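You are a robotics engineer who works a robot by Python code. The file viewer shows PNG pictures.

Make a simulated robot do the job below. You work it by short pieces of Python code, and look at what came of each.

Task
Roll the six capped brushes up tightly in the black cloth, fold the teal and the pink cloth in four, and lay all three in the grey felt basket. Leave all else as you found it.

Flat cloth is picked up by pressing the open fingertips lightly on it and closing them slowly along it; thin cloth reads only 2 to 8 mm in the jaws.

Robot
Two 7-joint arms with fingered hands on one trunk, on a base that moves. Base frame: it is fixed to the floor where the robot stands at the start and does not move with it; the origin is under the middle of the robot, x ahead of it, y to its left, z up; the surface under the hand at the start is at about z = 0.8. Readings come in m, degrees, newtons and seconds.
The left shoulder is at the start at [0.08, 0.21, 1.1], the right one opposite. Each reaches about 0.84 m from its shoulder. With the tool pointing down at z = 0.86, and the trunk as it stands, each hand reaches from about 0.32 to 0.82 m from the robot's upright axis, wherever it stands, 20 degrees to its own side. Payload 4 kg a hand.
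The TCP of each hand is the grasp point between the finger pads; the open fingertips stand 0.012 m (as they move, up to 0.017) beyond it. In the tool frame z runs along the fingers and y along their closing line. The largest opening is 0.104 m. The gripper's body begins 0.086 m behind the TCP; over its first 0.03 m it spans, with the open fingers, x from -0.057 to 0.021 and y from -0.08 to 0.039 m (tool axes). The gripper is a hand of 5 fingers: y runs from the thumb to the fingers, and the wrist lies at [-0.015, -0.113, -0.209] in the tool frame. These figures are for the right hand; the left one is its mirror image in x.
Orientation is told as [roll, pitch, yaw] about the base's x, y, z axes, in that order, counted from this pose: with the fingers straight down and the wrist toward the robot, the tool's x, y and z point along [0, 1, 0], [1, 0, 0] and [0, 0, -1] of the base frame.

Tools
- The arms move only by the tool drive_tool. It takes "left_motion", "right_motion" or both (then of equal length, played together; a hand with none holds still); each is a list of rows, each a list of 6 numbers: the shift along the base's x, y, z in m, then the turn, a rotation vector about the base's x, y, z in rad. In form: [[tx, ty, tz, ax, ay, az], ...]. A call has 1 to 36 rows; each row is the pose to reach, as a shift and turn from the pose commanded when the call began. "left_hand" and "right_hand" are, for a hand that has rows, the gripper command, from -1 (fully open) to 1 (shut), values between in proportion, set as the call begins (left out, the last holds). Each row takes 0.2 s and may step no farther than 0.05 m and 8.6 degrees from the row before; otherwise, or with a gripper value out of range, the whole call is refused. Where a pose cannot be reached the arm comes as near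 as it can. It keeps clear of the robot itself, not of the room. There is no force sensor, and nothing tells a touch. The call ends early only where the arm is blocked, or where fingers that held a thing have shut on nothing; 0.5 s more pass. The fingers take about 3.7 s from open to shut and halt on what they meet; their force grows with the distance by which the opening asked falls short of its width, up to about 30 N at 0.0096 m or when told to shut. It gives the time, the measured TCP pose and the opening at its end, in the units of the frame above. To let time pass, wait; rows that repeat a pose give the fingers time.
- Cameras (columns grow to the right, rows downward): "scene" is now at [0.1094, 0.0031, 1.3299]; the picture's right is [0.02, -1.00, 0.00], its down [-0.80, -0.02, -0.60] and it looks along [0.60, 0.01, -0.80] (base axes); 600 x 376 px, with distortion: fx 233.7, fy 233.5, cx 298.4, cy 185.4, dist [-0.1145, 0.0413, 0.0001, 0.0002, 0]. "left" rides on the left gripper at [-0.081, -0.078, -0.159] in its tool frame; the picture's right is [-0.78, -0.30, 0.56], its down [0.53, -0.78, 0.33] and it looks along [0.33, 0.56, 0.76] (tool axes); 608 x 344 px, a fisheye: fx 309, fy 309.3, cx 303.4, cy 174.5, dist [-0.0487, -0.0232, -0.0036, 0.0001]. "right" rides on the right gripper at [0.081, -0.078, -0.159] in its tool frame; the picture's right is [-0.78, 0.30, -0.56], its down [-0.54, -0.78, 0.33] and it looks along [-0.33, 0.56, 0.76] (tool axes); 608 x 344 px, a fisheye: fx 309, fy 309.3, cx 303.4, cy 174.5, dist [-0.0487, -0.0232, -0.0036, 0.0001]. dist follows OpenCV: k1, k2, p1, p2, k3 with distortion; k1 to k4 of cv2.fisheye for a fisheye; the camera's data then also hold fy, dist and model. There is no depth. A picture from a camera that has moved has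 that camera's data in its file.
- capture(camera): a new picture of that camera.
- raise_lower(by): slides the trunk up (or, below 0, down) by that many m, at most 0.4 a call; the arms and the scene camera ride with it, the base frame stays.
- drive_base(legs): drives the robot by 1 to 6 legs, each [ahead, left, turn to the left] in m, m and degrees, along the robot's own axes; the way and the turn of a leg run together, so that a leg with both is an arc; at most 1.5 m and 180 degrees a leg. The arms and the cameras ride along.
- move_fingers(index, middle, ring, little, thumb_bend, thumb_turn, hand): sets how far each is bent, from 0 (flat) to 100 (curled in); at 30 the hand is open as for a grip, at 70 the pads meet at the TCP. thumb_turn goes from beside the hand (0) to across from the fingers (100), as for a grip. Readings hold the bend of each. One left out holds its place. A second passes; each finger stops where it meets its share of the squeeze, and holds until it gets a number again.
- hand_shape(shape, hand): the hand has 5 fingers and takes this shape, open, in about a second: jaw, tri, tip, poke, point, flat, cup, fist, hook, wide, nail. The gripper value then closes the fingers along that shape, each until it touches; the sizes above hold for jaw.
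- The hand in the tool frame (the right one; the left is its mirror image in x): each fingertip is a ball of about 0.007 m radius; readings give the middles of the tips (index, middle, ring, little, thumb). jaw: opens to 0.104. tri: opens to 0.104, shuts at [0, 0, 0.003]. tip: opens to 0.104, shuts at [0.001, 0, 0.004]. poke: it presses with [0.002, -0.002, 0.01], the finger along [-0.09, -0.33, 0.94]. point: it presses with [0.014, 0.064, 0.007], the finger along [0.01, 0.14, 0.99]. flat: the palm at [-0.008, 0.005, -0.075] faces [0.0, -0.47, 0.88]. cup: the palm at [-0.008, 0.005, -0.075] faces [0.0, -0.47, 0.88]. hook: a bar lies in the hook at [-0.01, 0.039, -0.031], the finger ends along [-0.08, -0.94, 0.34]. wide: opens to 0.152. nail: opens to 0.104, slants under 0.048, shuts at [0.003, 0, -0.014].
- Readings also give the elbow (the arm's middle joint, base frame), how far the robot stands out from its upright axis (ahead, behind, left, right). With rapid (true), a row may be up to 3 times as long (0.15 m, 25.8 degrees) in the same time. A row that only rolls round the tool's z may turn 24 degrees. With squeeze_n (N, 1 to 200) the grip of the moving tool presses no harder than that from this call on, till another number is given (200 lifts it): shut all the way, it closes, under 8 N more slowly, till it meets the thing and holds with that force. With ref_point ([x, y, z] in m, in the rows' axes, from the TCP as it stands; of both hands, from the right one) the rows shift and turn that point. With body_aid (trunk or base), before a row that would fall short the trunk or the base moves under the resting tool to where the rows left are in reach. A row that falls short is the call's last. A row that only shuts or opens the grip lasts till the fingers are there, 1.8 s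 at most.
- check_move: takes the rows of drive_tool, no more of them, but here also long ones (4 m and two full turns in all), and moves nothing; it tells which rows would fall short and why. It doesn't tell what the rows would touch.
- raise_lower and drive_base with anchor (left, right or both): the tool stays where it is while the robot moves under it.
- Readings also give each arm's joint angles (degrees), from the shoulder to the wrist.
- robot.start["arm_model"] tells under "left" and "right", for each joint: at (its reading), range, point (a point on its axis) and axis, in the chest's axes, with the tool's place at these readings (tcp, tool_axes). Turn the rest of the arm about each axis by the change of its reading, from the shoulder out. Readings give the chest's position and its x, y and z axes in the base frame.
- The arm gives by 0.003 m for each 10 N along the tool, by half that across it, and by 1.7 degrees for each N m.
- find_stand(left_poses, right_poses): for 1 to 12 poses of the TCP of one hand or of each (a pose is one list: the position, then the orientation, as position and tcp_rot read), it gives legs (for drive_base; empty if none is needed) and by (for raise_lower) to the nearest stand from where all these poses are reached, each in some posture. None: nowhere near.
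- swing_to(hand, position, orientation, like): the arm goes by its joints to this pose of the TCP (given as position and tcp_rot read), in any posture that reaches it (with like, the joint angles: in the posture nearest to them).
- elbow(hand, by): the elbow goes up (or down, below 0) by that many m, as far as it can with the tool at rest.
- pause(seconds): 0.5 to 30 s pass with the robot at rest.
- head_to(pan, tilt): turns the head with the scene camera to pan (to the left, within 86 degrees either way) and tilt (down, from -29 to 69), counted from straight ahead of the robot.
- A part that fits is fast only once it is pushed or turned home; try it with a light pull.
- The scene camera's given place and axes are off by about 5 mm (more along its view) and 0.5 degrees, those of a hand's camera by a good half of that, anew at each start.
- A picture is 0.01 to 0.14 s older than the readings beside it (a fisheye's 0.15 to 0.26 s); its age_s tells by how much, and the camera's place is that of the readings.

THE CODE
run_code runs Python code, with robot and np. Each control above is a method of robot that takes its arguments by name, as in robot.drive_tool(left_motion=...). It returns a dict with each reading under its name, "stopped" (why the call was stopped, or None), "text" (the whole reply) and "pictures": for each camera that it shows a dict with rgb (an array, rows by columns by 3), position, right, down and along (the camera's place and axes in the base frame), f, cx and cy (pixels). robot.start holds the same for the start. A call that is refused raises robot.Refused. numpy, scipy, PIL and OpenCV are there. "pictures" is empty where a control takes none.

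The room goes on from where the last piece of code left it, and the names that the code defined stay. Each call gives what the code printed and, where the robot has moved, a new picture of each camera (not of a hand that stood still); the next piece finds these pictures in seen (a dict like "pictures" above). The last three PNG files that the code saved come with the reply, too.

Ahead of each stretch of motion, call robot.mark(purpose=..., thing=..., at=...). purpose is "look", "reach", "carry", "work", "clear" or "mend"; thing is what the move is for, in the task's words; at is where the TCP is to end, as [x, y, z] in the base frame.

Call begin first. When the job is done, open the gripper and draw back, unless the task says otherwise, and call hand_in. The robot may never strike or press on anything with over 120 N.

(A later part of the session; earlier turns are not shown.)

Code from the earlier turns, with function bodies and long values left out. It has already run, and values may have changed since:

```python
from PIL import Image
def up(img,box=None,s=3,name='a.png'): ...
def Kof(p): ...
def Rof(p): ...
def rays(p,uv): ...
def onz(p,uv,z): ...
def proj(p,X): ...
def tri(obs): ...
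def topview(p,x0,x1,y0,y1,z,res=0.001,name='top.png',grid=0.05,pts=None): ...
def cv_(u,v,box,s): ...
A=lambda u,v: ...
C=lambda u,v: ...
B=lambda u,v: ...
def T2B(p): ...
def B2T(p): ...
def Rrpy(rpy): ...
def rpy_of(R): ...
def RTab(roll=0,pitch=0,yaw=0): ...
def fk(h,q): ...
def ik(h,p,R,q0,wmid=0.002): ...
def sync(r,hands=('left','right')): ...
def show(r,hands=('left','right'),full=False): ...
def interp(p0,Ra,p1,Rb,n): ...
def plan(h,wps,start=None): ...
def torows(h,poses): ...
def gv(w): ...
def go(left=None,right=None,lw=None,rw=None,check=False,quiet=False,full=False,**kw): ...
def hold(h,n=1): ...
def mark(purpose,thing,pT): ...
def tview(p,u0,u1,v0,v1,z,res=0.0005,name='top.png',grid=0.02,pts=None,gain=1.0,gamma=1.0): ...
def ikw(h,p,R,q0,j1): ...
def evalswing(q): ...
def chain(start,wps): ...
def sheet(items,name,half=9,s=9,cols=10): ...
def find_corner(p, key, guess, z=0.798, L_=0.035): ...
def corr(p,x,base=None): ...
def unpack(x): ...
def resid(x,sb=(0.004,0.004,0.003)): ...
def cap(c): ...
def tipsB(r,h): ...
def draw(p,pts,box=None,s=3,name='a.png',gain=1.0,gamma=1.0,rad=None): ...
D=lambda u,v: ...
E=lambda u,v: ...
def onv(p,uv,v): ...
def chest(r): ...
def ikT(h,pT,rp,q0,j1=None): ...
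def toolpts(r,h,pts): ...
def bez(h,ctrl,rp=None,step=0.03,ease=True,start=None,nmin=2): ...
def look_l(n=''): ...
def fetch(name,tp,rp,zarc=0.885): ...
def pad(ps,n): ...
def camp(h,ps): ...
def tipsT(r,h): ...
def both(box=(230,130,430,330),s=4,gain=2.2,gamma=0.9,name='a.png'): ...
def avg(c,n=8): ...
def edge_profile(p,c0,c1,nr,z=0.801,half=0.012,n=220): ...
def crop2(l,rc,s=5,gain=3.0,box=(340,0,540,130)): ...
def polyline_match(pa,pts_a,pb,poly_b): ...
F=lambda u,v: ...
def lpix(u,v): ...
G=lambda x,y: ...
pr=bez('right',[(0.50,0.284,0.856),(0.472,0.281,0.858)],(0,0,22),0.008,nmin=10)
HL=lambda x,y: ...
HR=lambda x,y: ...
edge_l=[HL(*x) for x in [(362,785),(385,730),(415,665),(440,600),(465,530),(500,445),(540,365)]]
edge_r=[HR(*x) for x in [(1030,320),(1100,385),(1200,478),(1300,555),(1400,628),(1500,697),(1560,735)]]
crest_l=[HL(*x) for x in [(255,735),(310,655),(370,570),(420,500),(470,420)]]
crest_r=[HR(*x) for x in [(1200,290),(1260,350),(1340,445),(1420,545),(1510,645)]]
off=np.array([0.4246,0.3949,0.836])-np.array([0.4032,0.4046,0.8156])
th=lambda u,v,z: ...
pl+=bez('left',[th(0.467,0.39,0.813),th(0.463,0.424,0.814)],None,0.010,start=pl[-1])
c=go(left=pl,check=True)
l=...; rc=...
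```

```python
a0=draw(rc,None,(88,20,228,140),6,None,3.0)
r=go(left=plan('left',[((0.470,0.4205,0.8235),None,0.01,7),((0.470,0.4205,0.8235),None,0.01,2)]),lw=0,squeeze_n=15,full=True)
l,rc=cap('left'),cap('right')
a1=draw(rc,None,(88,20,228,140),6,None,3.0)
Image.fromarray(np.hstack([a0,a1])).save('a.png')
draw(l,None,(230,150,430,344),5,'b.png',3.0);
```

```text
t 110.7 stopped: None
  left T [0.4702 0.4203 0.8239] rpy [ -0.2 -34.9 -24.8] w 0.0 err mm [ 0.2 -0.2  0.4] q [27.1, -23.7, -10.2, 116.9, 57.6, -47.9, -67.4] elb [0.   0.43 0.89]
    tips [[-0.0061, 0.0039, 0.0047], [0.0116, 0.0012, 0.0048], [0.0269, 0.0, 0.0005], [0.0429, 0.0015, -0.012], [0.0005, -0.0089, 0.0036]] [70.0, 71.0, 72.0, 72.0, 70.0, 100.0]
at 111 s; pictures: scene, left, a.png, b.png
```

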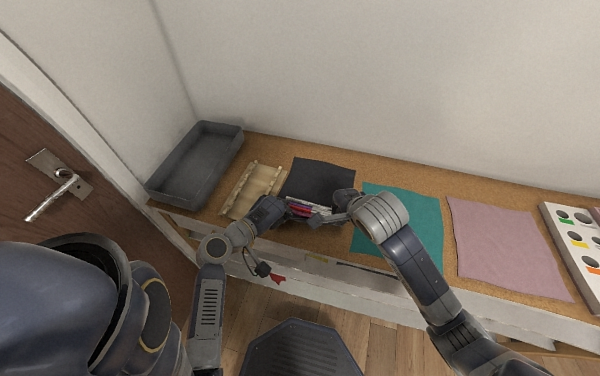

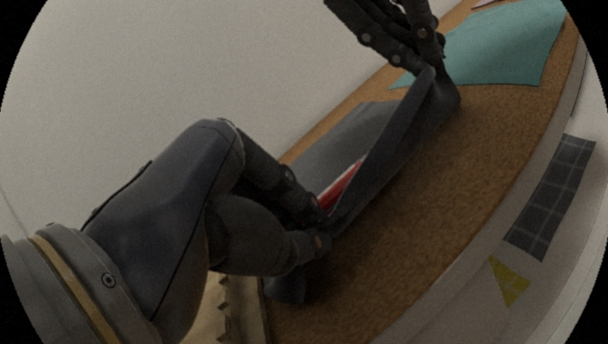

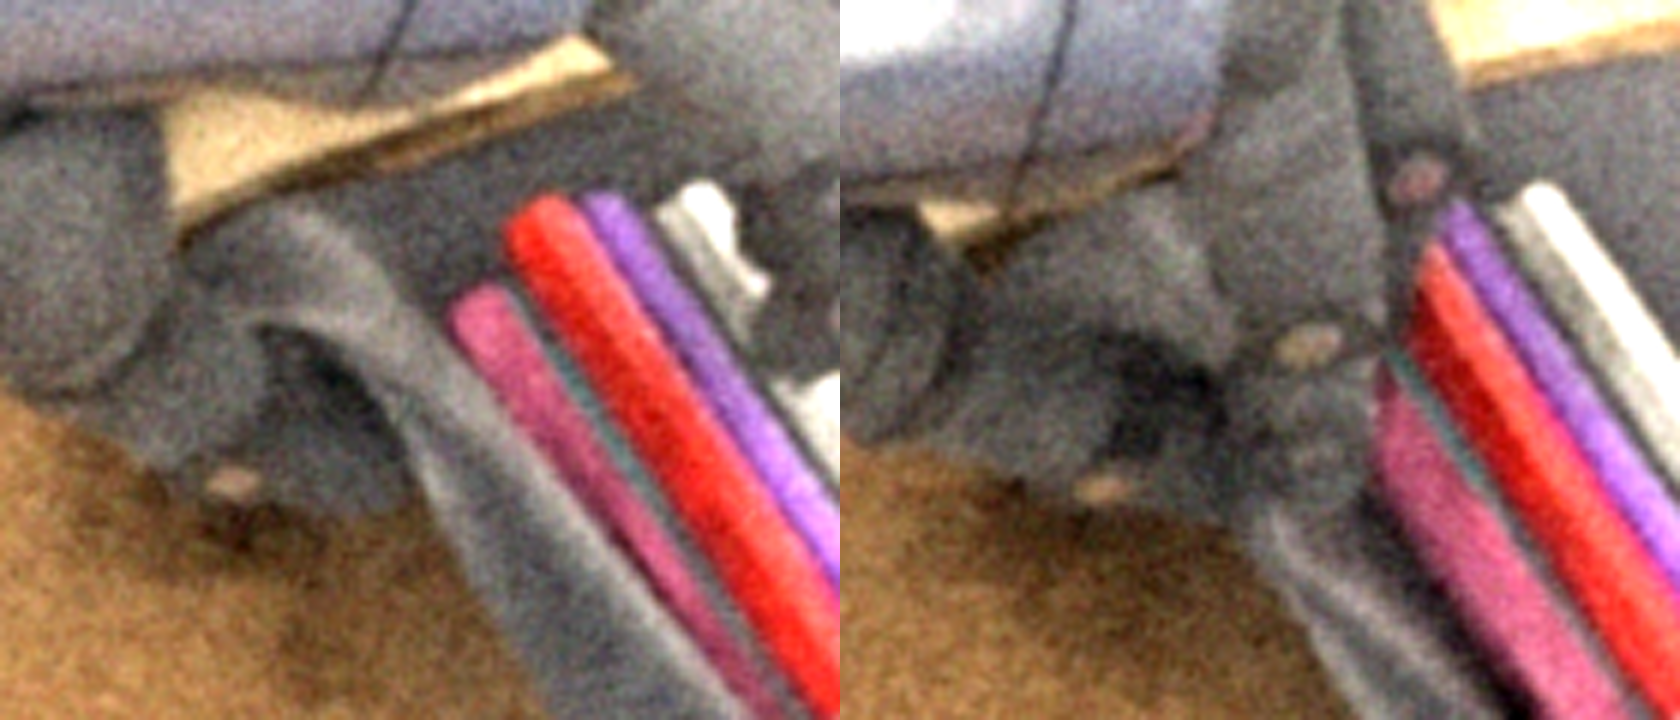

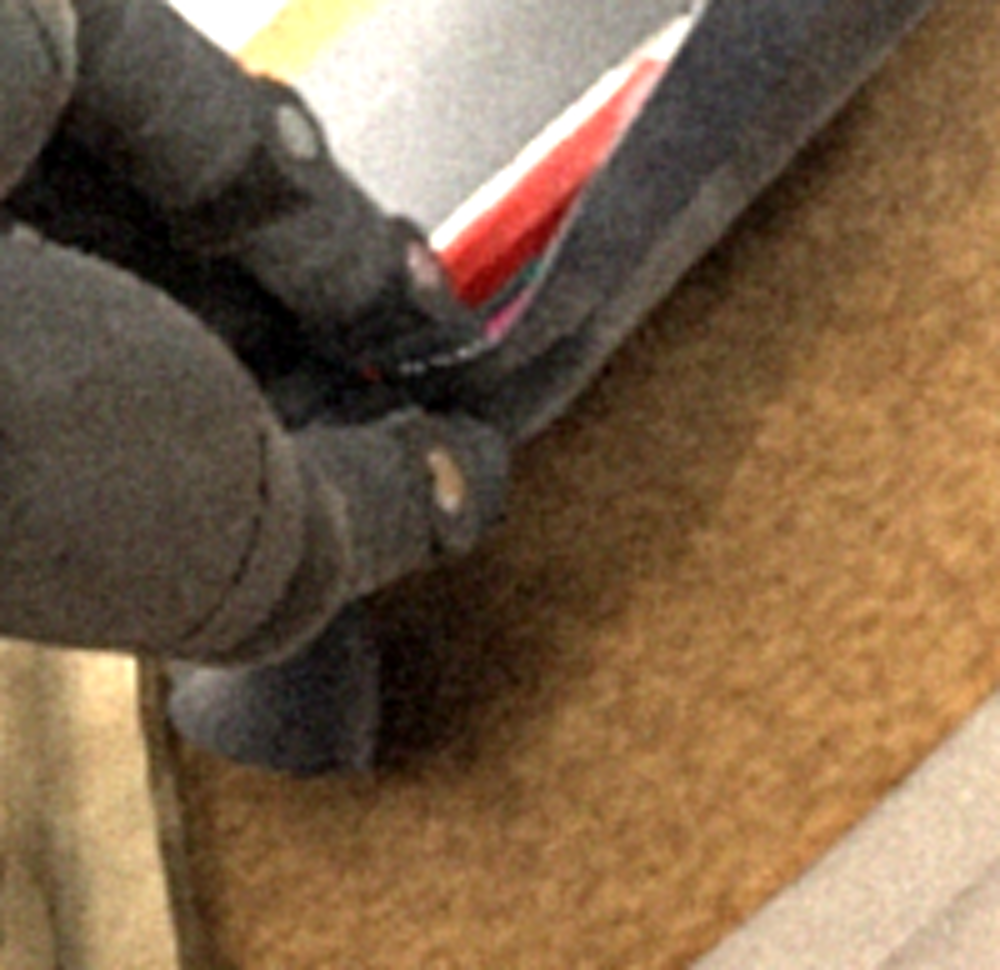

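```python
mark("work","black cloth: fold its near edge over the brushes",(0.51,0.428,0.84))
pl=bez('left',[(0.474,0.424,0.842),(0.492,0.427,0.846),(0.510,0.429,0.840)],(0,-5,-28),0.009,nmin=9)
pr=bez('right',[(0.50,0.282,0.858),(0.528,0.284,0.842)],(0,5,24),0.009,nmin=9)
c=go(left=pl,right=pr,check=True)
if c['text'].startswith('every'):
    r=go(left=pl,right=pr,full=True)
    l,rc=both((200,0,520,344),3,2.5,1.0)
```

```text
9 rows every row is in reach
left fingertips at the last pose, as now bent (base frame): [[0.559, 0.355, 0.836], [0.566, 0.372, 0.836], [0.575, 0.385, 0.839], [0.584, 0.398, 0.852], [0.553, 0.366, 0.836]]
right fingertips at the last pose, as now bent (base frame): [[0.562, 0.226, 0.838], [0.562, 0.204, 0.839], [0.566, 0.19, 0.842], [0.573, 0.176, 0.854], [0.555, 0.216, 0.841]]
t 113.3 stopped: None
  left T [0.5103 0.4285 0.841 ] rpy [ -0.2  -4.9 -27.7] w 0.0 err mm [ 0.3 -0.5  1. ] q [21.3, 11.0, -20.9, 112.5, 22.2, -84.1, -22.1] elb [0.16 0.51 0.86]
    tips [[-0.0045, 0.006, 0.0052], [0.0114, 0.0001, 0.0038], [0.0269, 0.0, 0.0005], [0.0429, 0.0015, -0.012], [-0.0003, -0.0041, 0.0026]] [68.0, 71.0, 72.0, 72.0, 70.0, 100.0]
  right T [0.5272 0.2834 0.8429] rpy [ 0.1  4.8 23.8] w 0.0 err mm [-0.8 -0.6  0.9] q [12.6, 37.2, -54.6, 96.9, 18.6, -87.3, 25.5] elb [0.29 0.02 0.91]
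    tips [[0.007, 0.0068, 0.0035], [-0.0122, -0.0004, 0.0048], [-0.0275, -0.0009, 0.0006], [-0.0428, 0.0011, -0.012], [0.0012, -0.0019, 0.002]] [69.0, 71.0, 72.0, 72.0, 70.0, 100.0]
at 113 s; pictures: scene, right, left, a.png
```

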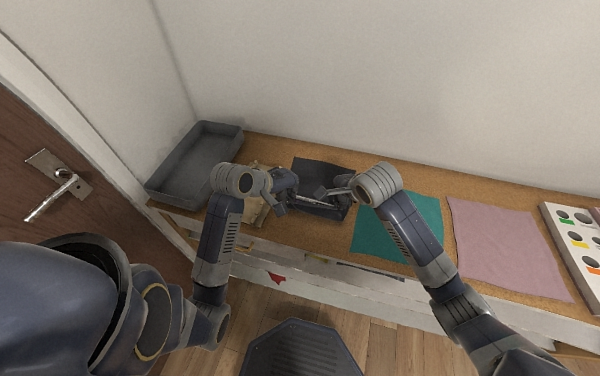

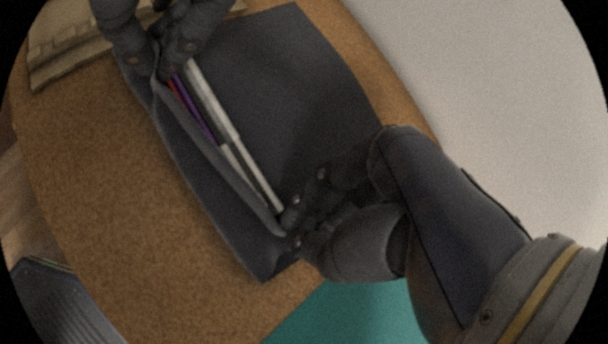

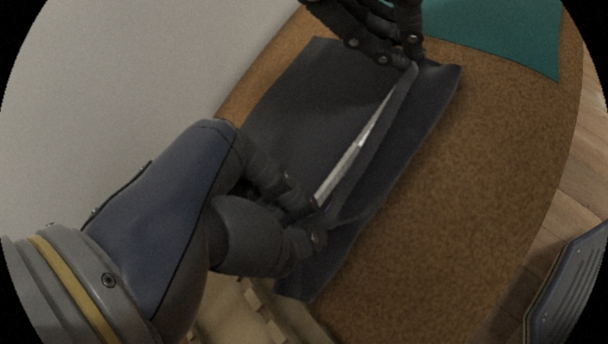

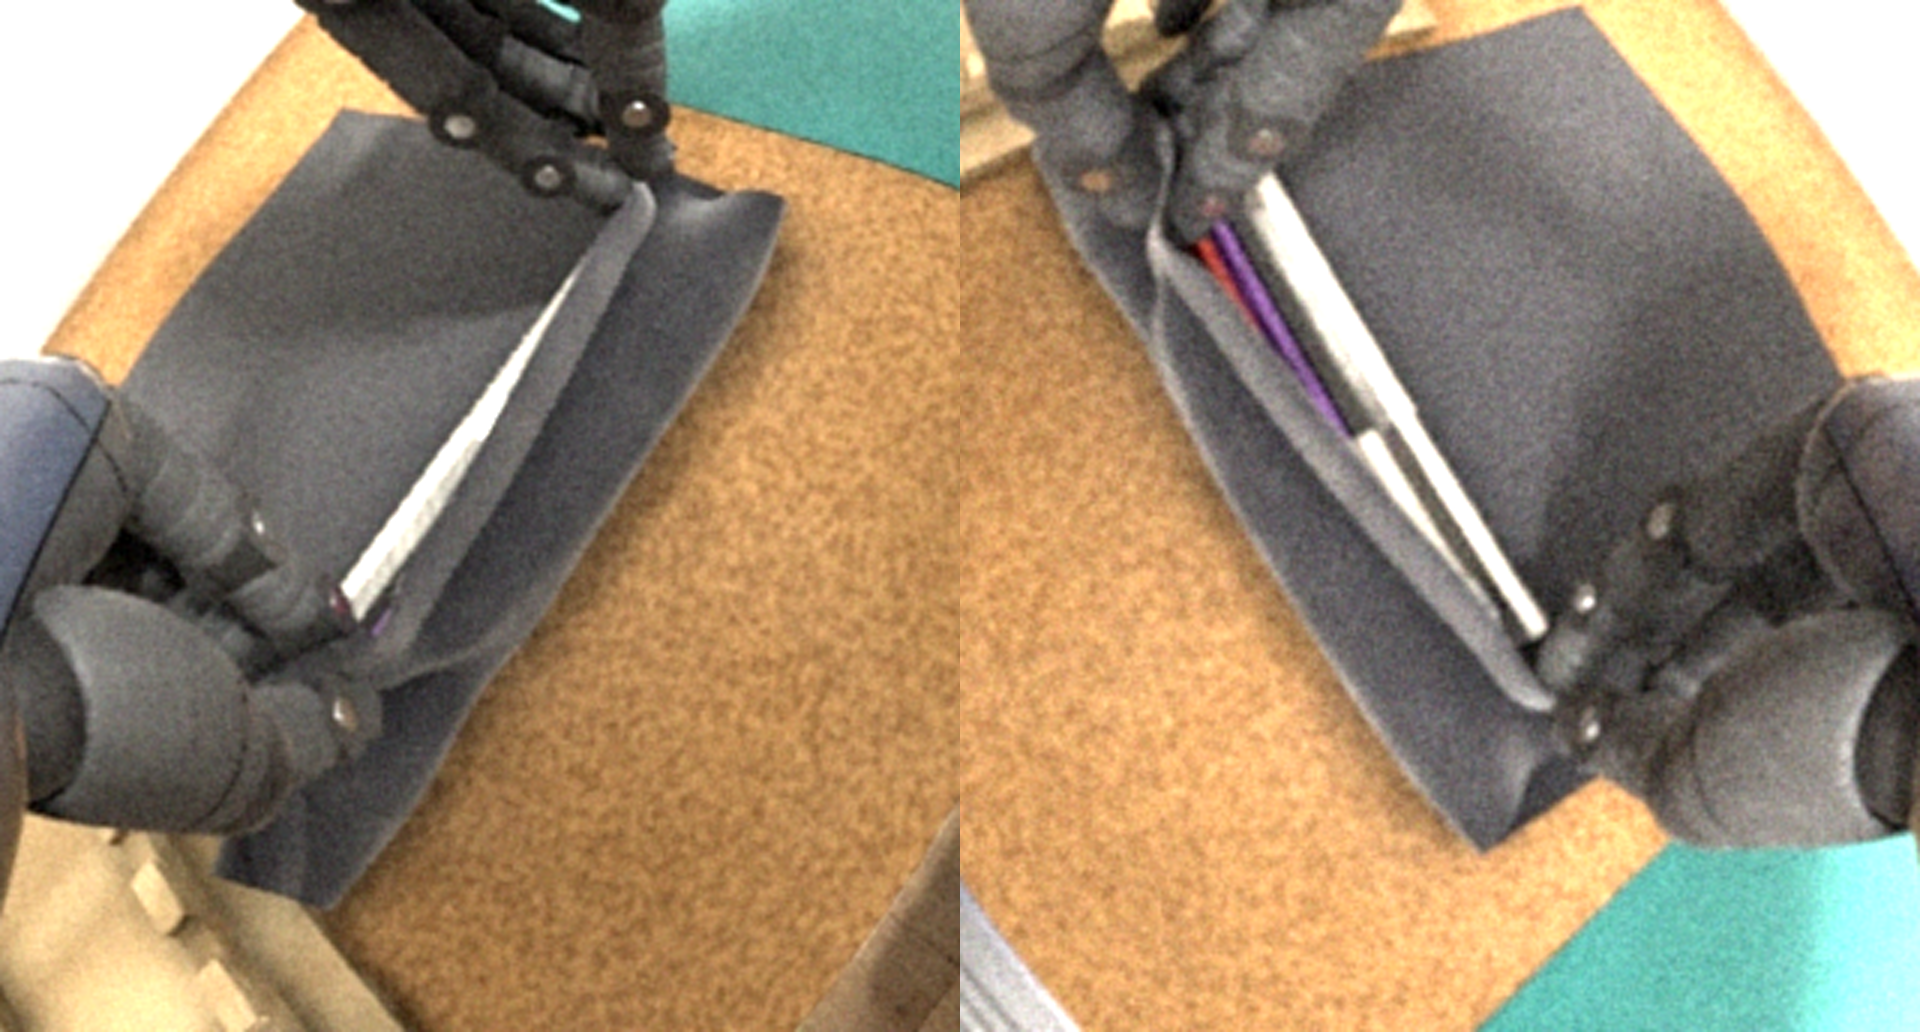

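```python
mark("work","black cloth: draw the flap tight over the brushes",(0.543,0.43,0.834))
pl=bez('left',[(0.530,0.4295,0.841),(0.543,0.430,0.835)],(0,15,-28),0.006,nmin=8)
pr=bez('right',[(0.550,0.283,0.840),(0.562,0.281,0.824)],(0,18,24),0.007,nmin=8)
c=go(left=pl,right=pr,check=True)
if c['text'].startswith('every'):
    r=go(left=pl,right=pr,full=True)
    l,rc=both((200,0,520,344),3,2.5,1.0)
    p=cap('scene');draw(p,None,(240,140,400,240),8,'b.png',gain=2.0)
```

```text
8 rows every row is in reach
left fingertips at the last pose, as now bent (base frame): [[0.593, 0.353, 0.829], [0.598, 0.369, 0.831], [0.607, 0.382, 0.834], [0.62, 0.393, 0.847], [0.588, 0.362, 0.833]]
right fingertips at the last pose, as now bent (base frame): [[0.594, 0.218, 0.819], [0.594, 0.196, 0.821], [0.599, 0.182, 0.824], [0.608, 0.169, 0.836], [0.589, 0.209, 0.823]]
t 115.5 stopped: None
  left T [0.5431 0.429  0.8361] rpy [  0.   15.1 -27.9] w 0.0 err mm [ 0.1 -1.   1.1] q [13.7, 32.0, -23.7, 92.6, 19.6, -100.0, -12.2] elb [0.26 0.53 0.9 ]
    tips [[-0.0051, 0.0078, 0.0043], [0.0112, -0.0003, 0.0049], [0.0269, 0.0, 0.0005], [0.0429, 0.0015, -0.012], [-0.0007, -0.0028, 0.0028]] [67.0, 71.0, 72.0, 72.0, 70.0, 100.0]
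  right T [0.5611 0.2818 0.8247] rpy [ 0.2 17.9 23.9] w 0.0 err mm [-0.9  0.8  0.7] q [4.7, 48.3, -49.2, 76.2, 29.3, -90.5, 21.6] elb [0.34 0.04 0.95]
    tips [[0.0079, 0.0078, 0.0046], [-0.0122, -0.0004, 0.0048], [-0.0275, -0.0009, 0.0006], [-0.0428, 0.0011, -0.012], [0.0012, -0.0019, 0.002]] [69.0, 71.0, 72.0, 72.0, 70.0, 100.0]
at 116 s; pictures: scene, right, left, a.png, b.png
```

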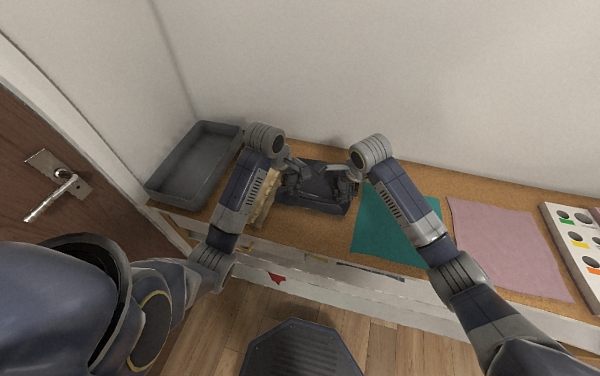

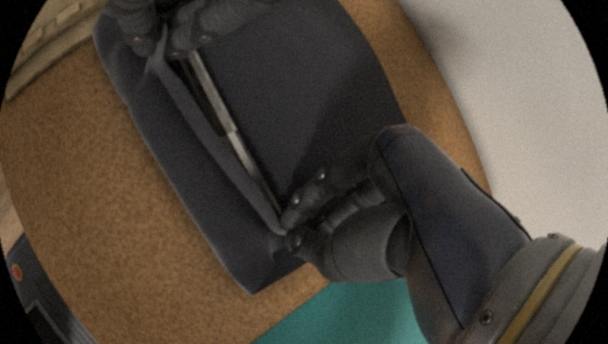

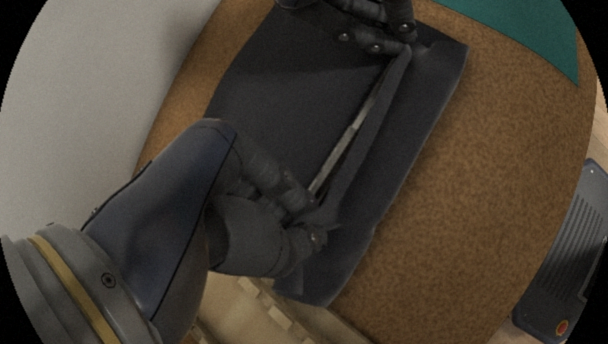

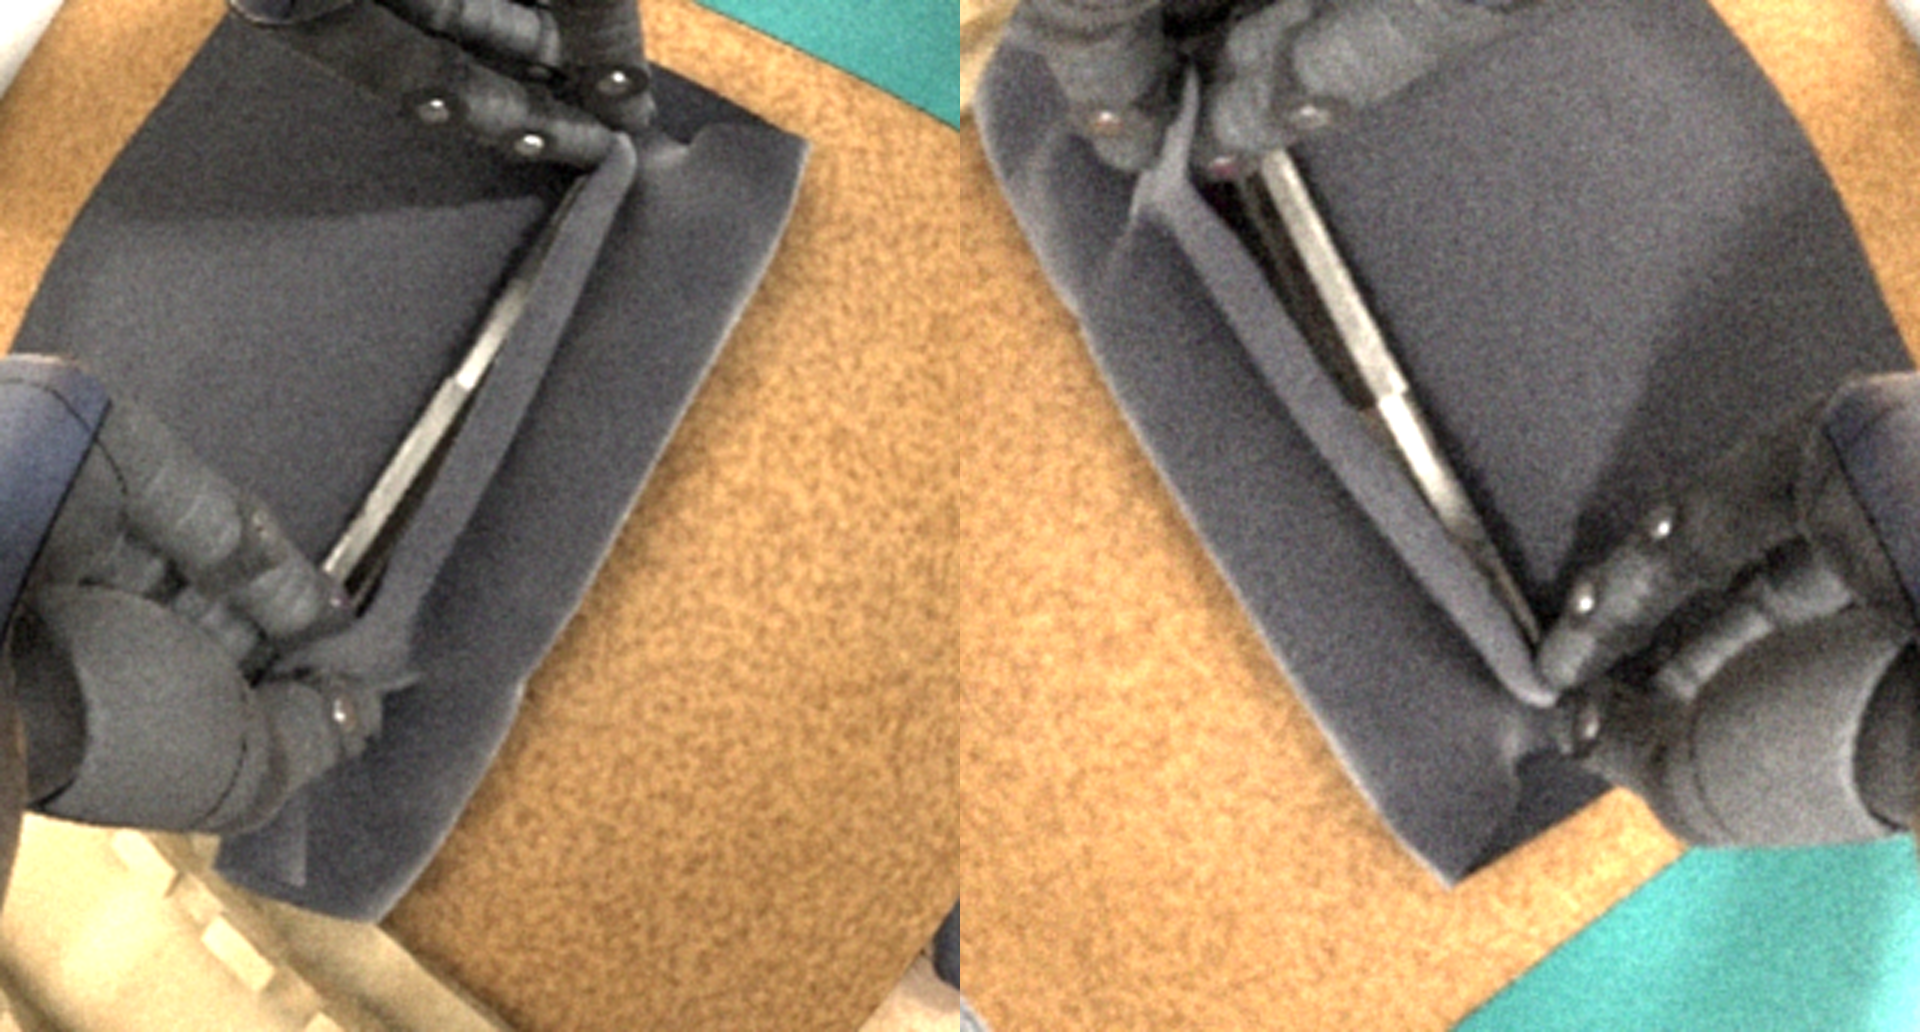

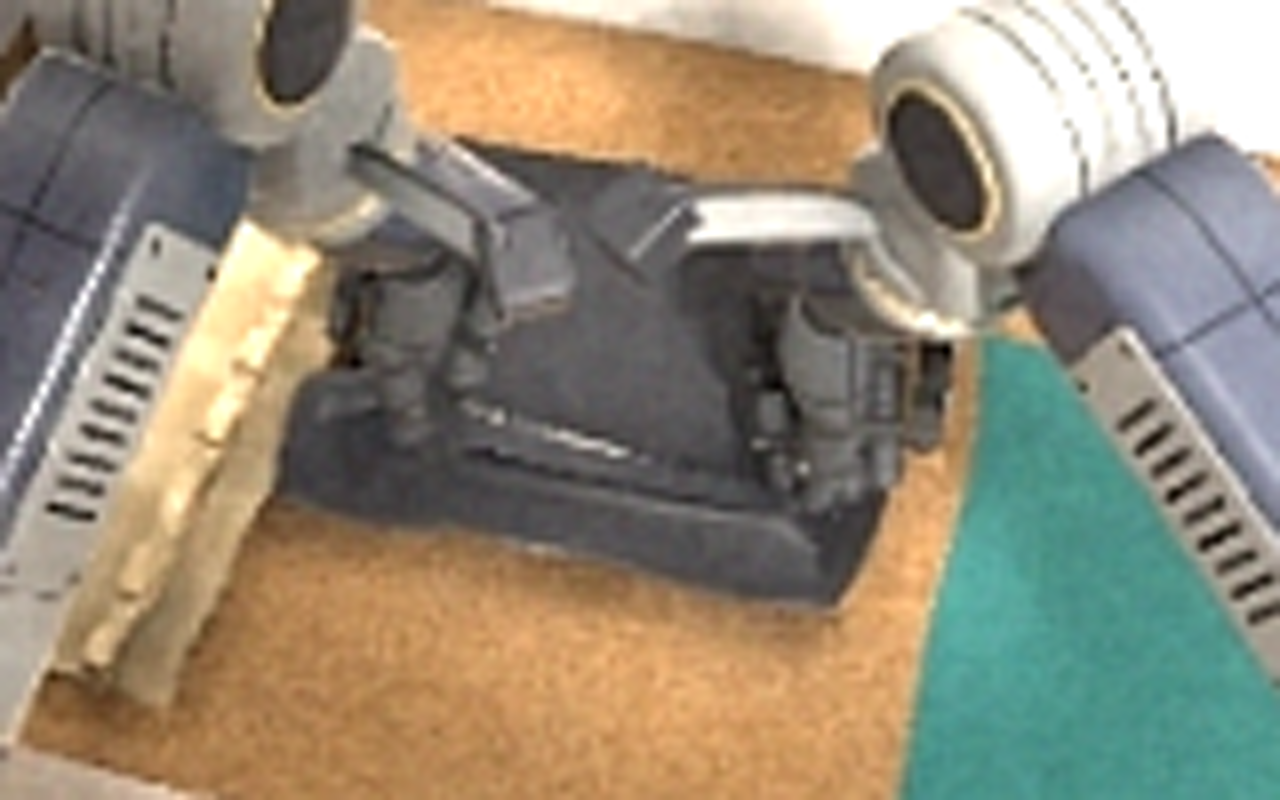

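```python
def tv2(l,rc,z,u0=0.46,u1=0.62,v0=0.23,v1=0.52,gain=2.5,name='a.png',res=0.00025):
    ims=[]
    for x in (l,rc):
        tview(x,u0,u1,v0,v1,z,res,'t.png',0.01,gain=gain);ims.append(np.array(Image.open('t.png')))
    import os;os.remove('t.png')
    Image.fromarray(np.vstack(ims)).save(name)
tv2(l,rc,0.812)
print('white joint',B2T(tri([(l,HL(463,385)),(rc,HR(1392,393))])[0]))
```

```text
white joint [0.5628 0.3583 0.8064]
at 116 s; pictures: a.png
```

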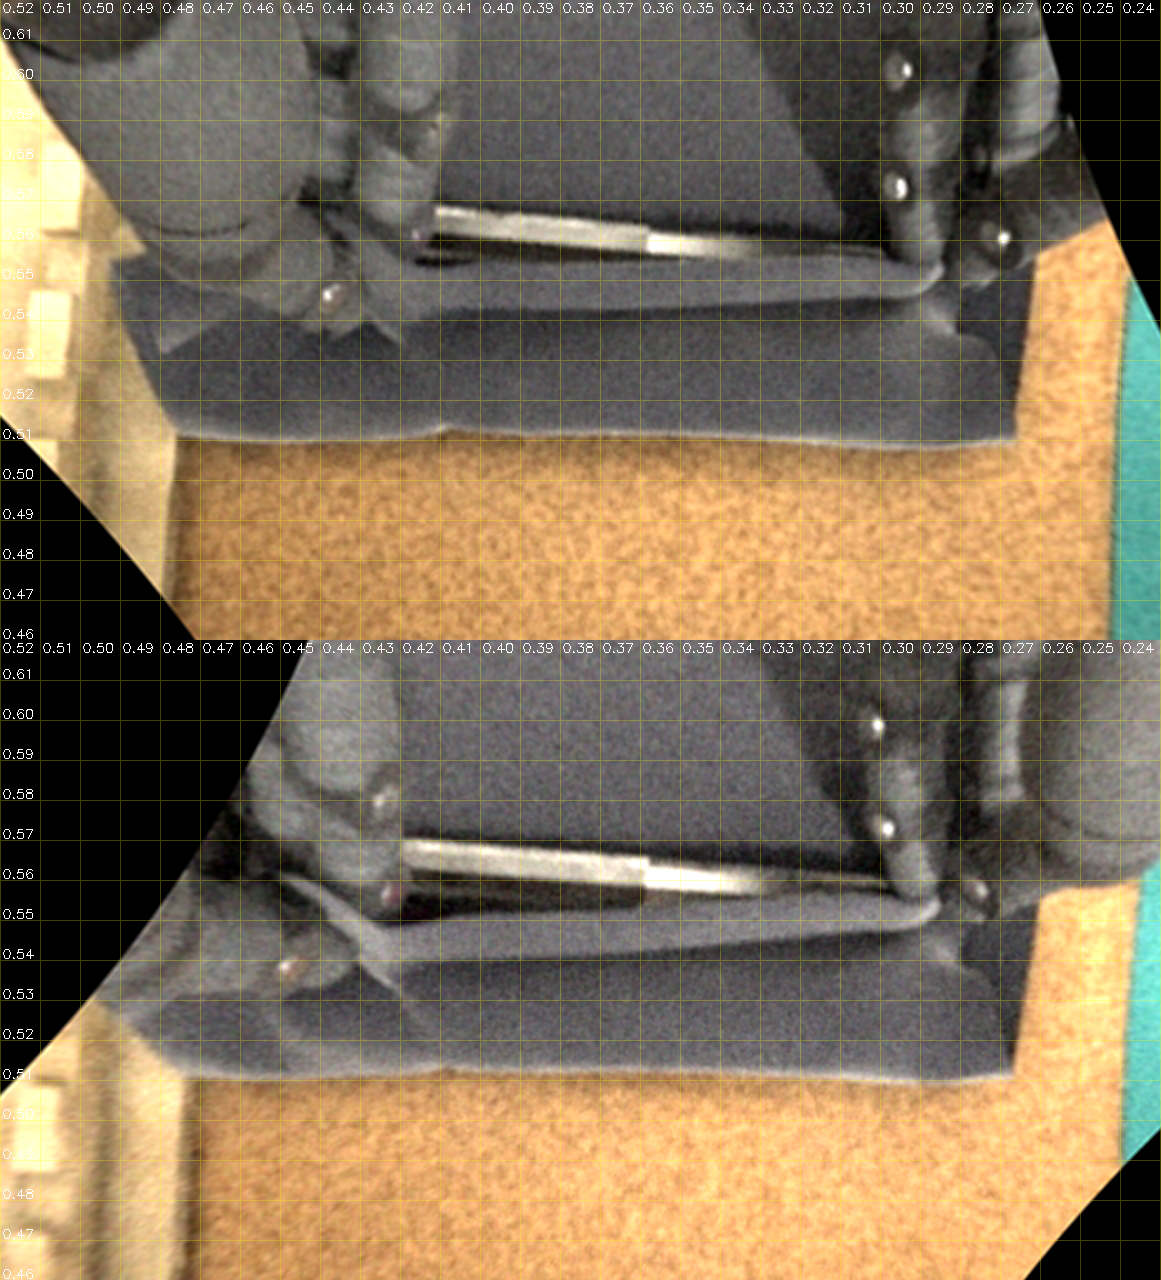

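```python
mark("work","black cloth: stroke the flap down over the brushes",(0.592,0.42,0.82))
pl=bez('left',[(0.565,0.427,0.834),(0.585,0.423,0.829),(0.594,0.420,0.819)],(0,18,-28),0.008,nmin=9)
c=go(left=pl,check=True)
if c['text'].startswith('every'):
    r=go(left=pl,lw=0.022,full=True)
    print(tipsT(r,'left'))
    l,rc=both((200,0,520,344),3,2.5,1.0)
    tv2(l,rc,0.812,name='b.png')
```

```text
10 rows every row is in reach
left fingertips at the last pose, as now bent (base frame): [[0.643, 0.337, 0.812], [0.647, 0.354, 0.814], [0.657, 0.366, 0.818], [0.67, 0.376, 0.83], [0.639, 0.346, 0.818]]
t 118.1 stopped: None
  left T [0.5938 0.42   0.819 ] rpy [  0.2  18.1 -27.8] w 0.023 err mm [-0.2  0.   0. ] q [9.3, 40.6, -23.4, 75.7, 20.2, -94.3, -12.0] elb [0.3  0.53 0.92]
    tips [[-0.0057, 0.0189, 0.0039], [0.0117, 0.0182, 0.0042], [0.0274, 0.0179, 0.0002], [0.0427, 0.0201, -0.0126], [0.0, -0.0191, 0.0034]] [62.0, 61.0, 62.0, 61.0, 61.0, 100.0]
[[0.606  0.4072 0.8094]
 [0.6135 0.4229 0.8094]
 [0.6216 0.4363 0.8133]
 [0.6341 0.447  0.8249]
 [0.5769 0.429  0.8217]]
at 118 s; pictures: scene, left, a.png, b.png
```

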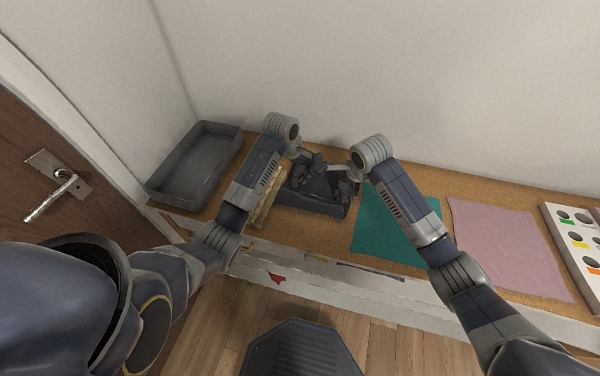

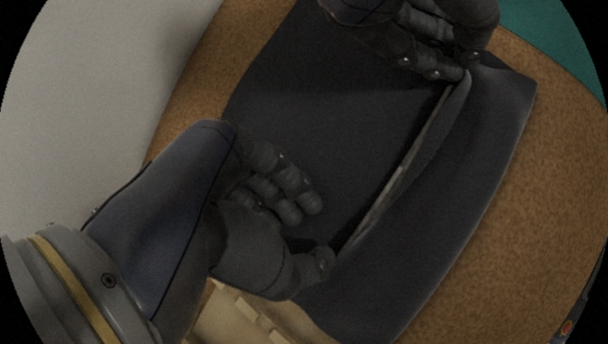

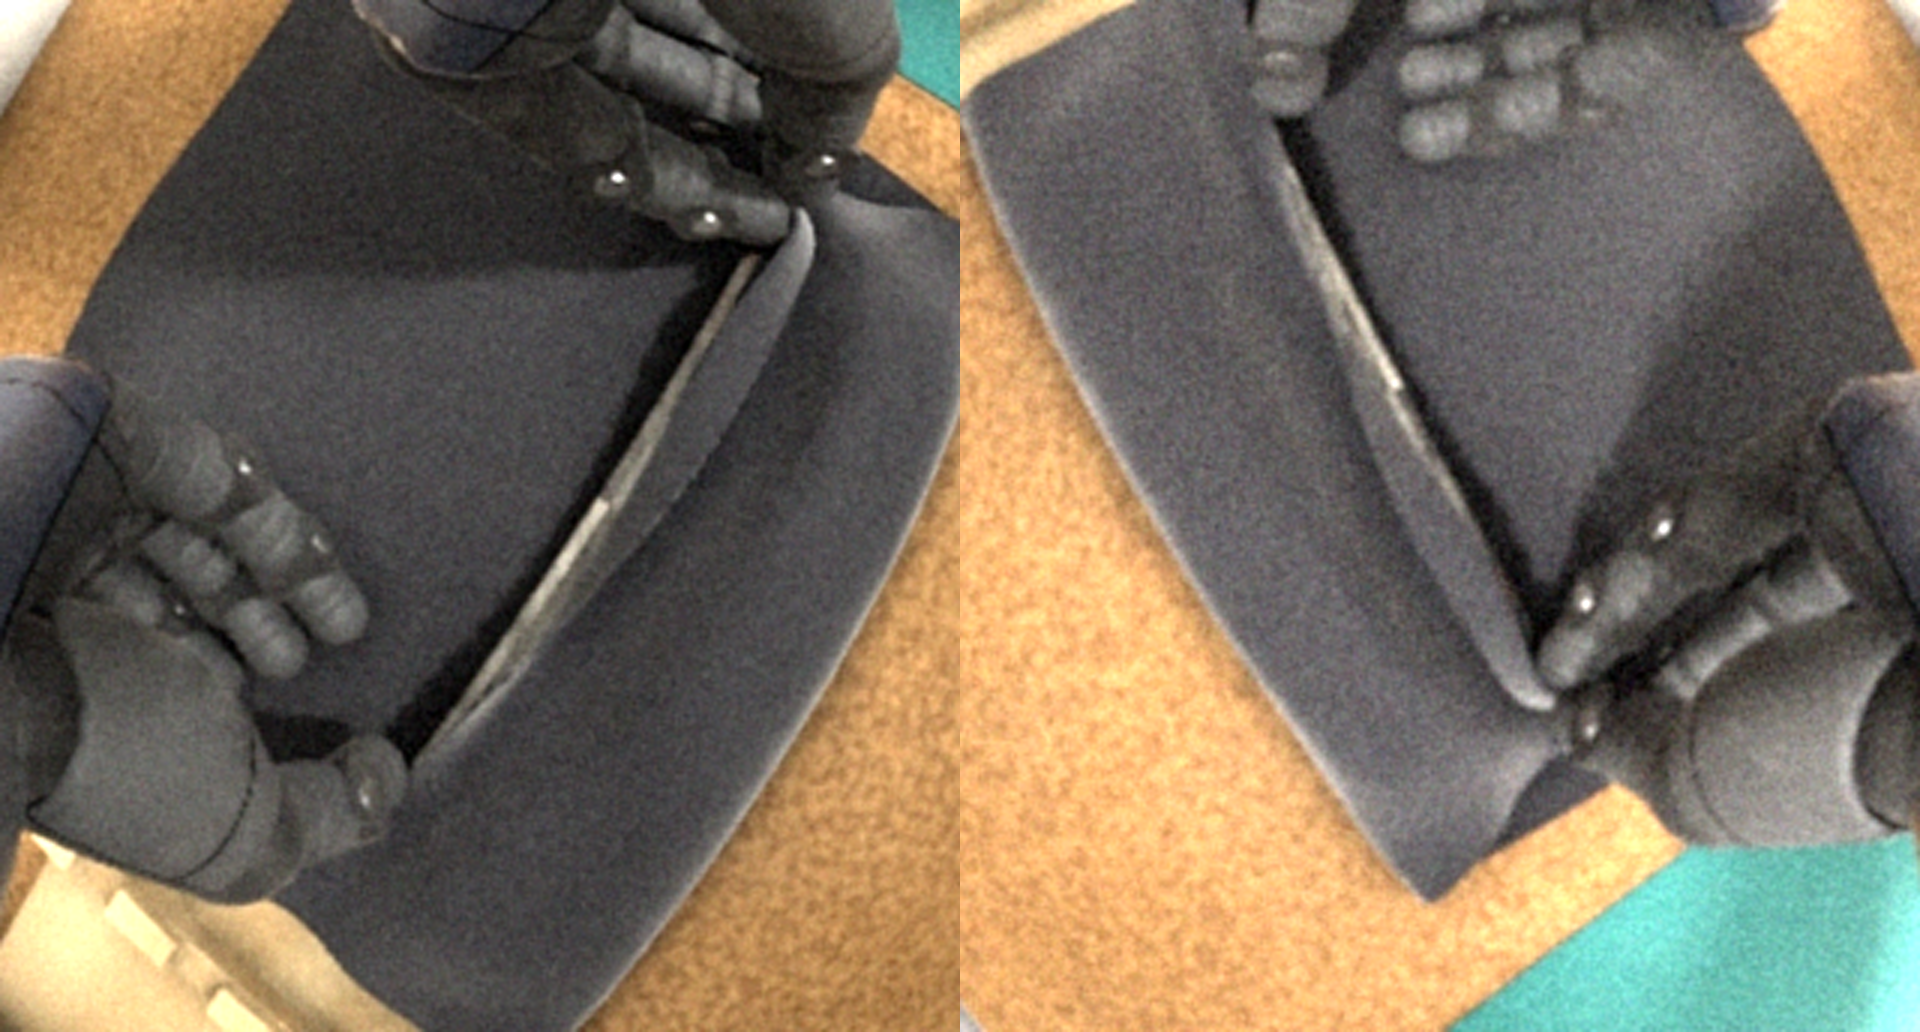

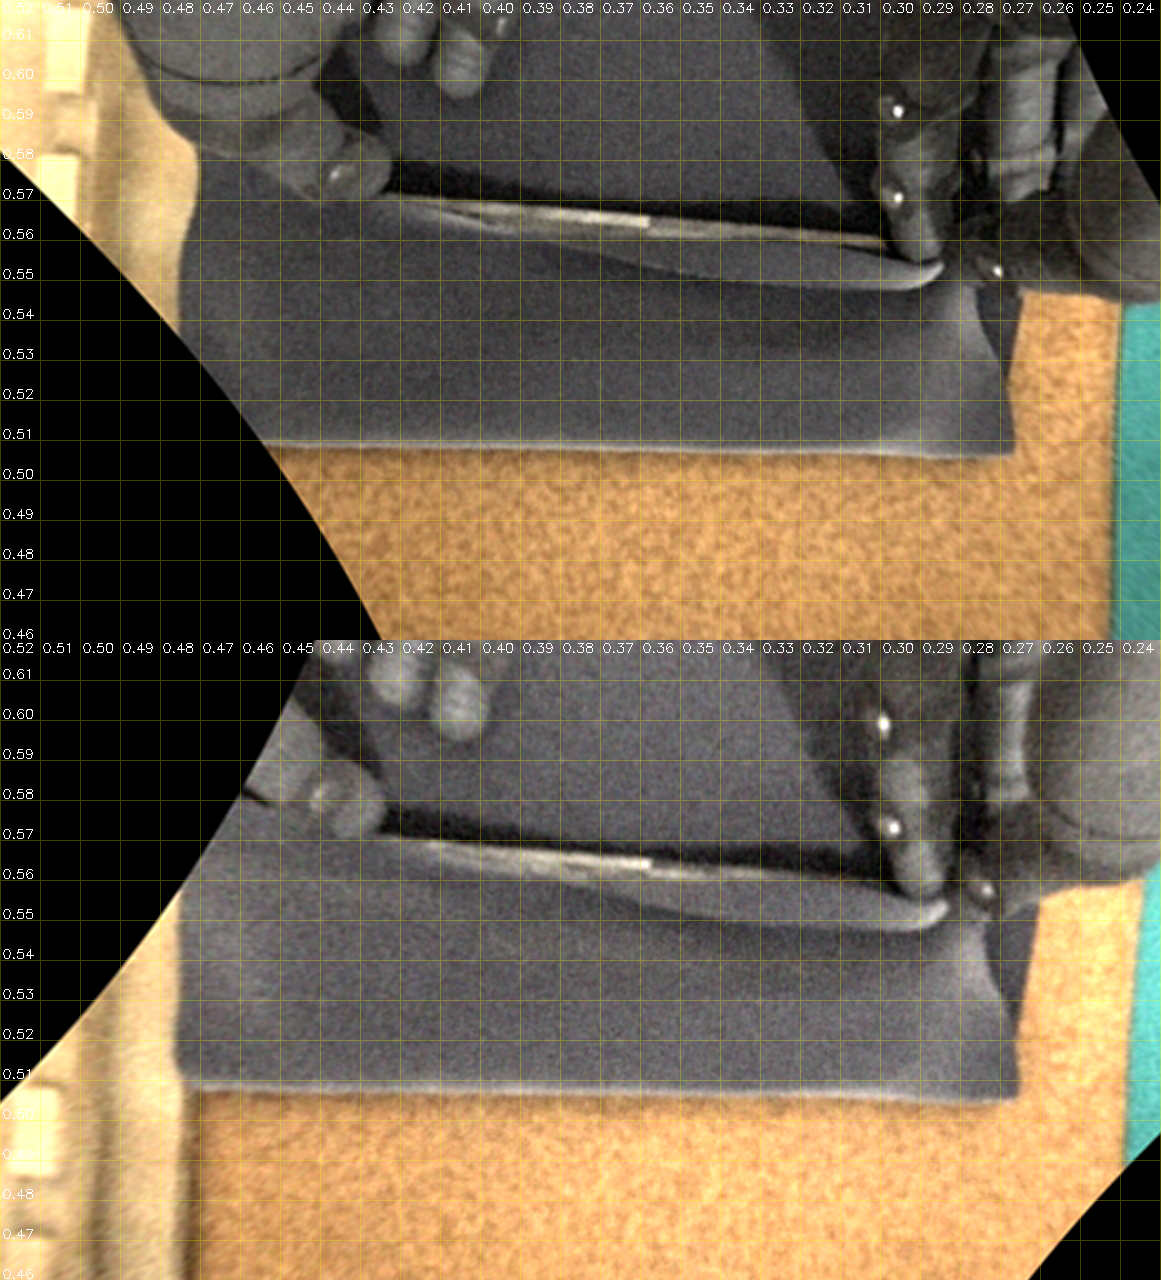

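```python
mark("clear","black cloth: let the flap's corner down",(0.62,0.16,0.88))
pr=bez('right',[(0.580,0.284,0.824),(0.600,0.288,0.821)],(0,16,24),0.008,nmin=7)
pr+=bez('right',[(0.612,0.28,0.86),(0.62,0.22,0.885),(0.63,0.15,0.875)],(0,-42,68),0.03,start=pr[-1])
pl=bez('left',[(0.594,0.42,0.86),(0.575,0.425,0.875)],(0,8,-20),0.012,nmin=9)
pl+=bez('left',[(0.56,0.42,0.88),(0.548,0.39,0.875),(0.546,0.370,0.858)],(0,0,-1),0.012,start=pl[-1],nmin=len(pr)-len(pl))
n=max(len(pl),len(pr));print(np.linalg.norm(camp('left',pad(pl,n))-camp('right',pad(pr,n)),axis=1))
c=go(left=pl,right=pr,check=True)
if c['text'].startswith('every'):
    r=go(left=pl,right=pr,lw=0.078,rw=0.022,full=True)
    l,rc=cap('left'),cap('right')
    draw(rc,None,(0,0,400,300),4,'a.png',2.2)
    tview(l,0.46,0.62,0.23,0.52,0.812,0.00025,'b.png',0.01,gain=2.5)
```

```text
[0.028  0.0229 0.0207 0.0253 0.0349 0.046  0.0561 0.0585 0.0636 0.0754 0.0957 0.1209 0.1483 0.1759 0.2023 0.2264 0.247  0.2633 0.2745]
19 rows every row is in reach
left fingertips at the last pose, as now bent (base frame): [[0.605, 0.292, 0.854], [0.607, 0.308, 0.854], [0.609, 0.325, 0.858], [0.614, 0.339, 0.87], [0.569, 0.303, 0.855]]
right fingertips at the last pose, as now bent (base frame): [[0.64, 0.082, 0.878], [0.655, 0.067, 0.873], [0.668, 0.058, 0.875], [0.677, 0.043, 0.885], [0.642, 0.071, 0.873]]
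t 123.1 stopped: None
  left T [0.5465 0.3699 0.858 ] rpy [-0.2  0.1 -1. ] w 0.0769 err mm [ 0.5 -0.1  0. ] q [3.7, 24.1, -27.6, 104.6, -3.0, -91.7, 22.8] elb [0.23 0.51 0.88]
    tips [[-0.0063, 0.0462, 0.0037], [0.0107, 0.0462, 0.004], [0.0277, 0.0477, 0.0], [0.0427, 0.0475, -0.0138], [-0.0003, -0.0471, 0.0033]] [40.0, 40.0, 40.0, 41.0, 41.0, 99.0]
  right T [0.6286 0.1496 0.8756] rpy [  0.3 -42.   67.9] w 0.0231 err mm [-1.4 -0.4  0.6] q [34.0, 37.1, -29.6, 62.3, 94.8, -76.9, -81.7] elb [ 0.26 -0.03  0.91]
    tips [[0.0054, 0.0186, 0.0037], [-0.011, 0.019, 0.0043], [-0.028, 0.0187, 0.0005], [-0.0419, 0.0212, -0.0125], [-0.0004, -0.0194, 0.0029]] [61.0, 61.0, 62.0, 62.0, 61.0, 100.0]
at 123 s; pictures: scene, right, left, a.png, b.png
```

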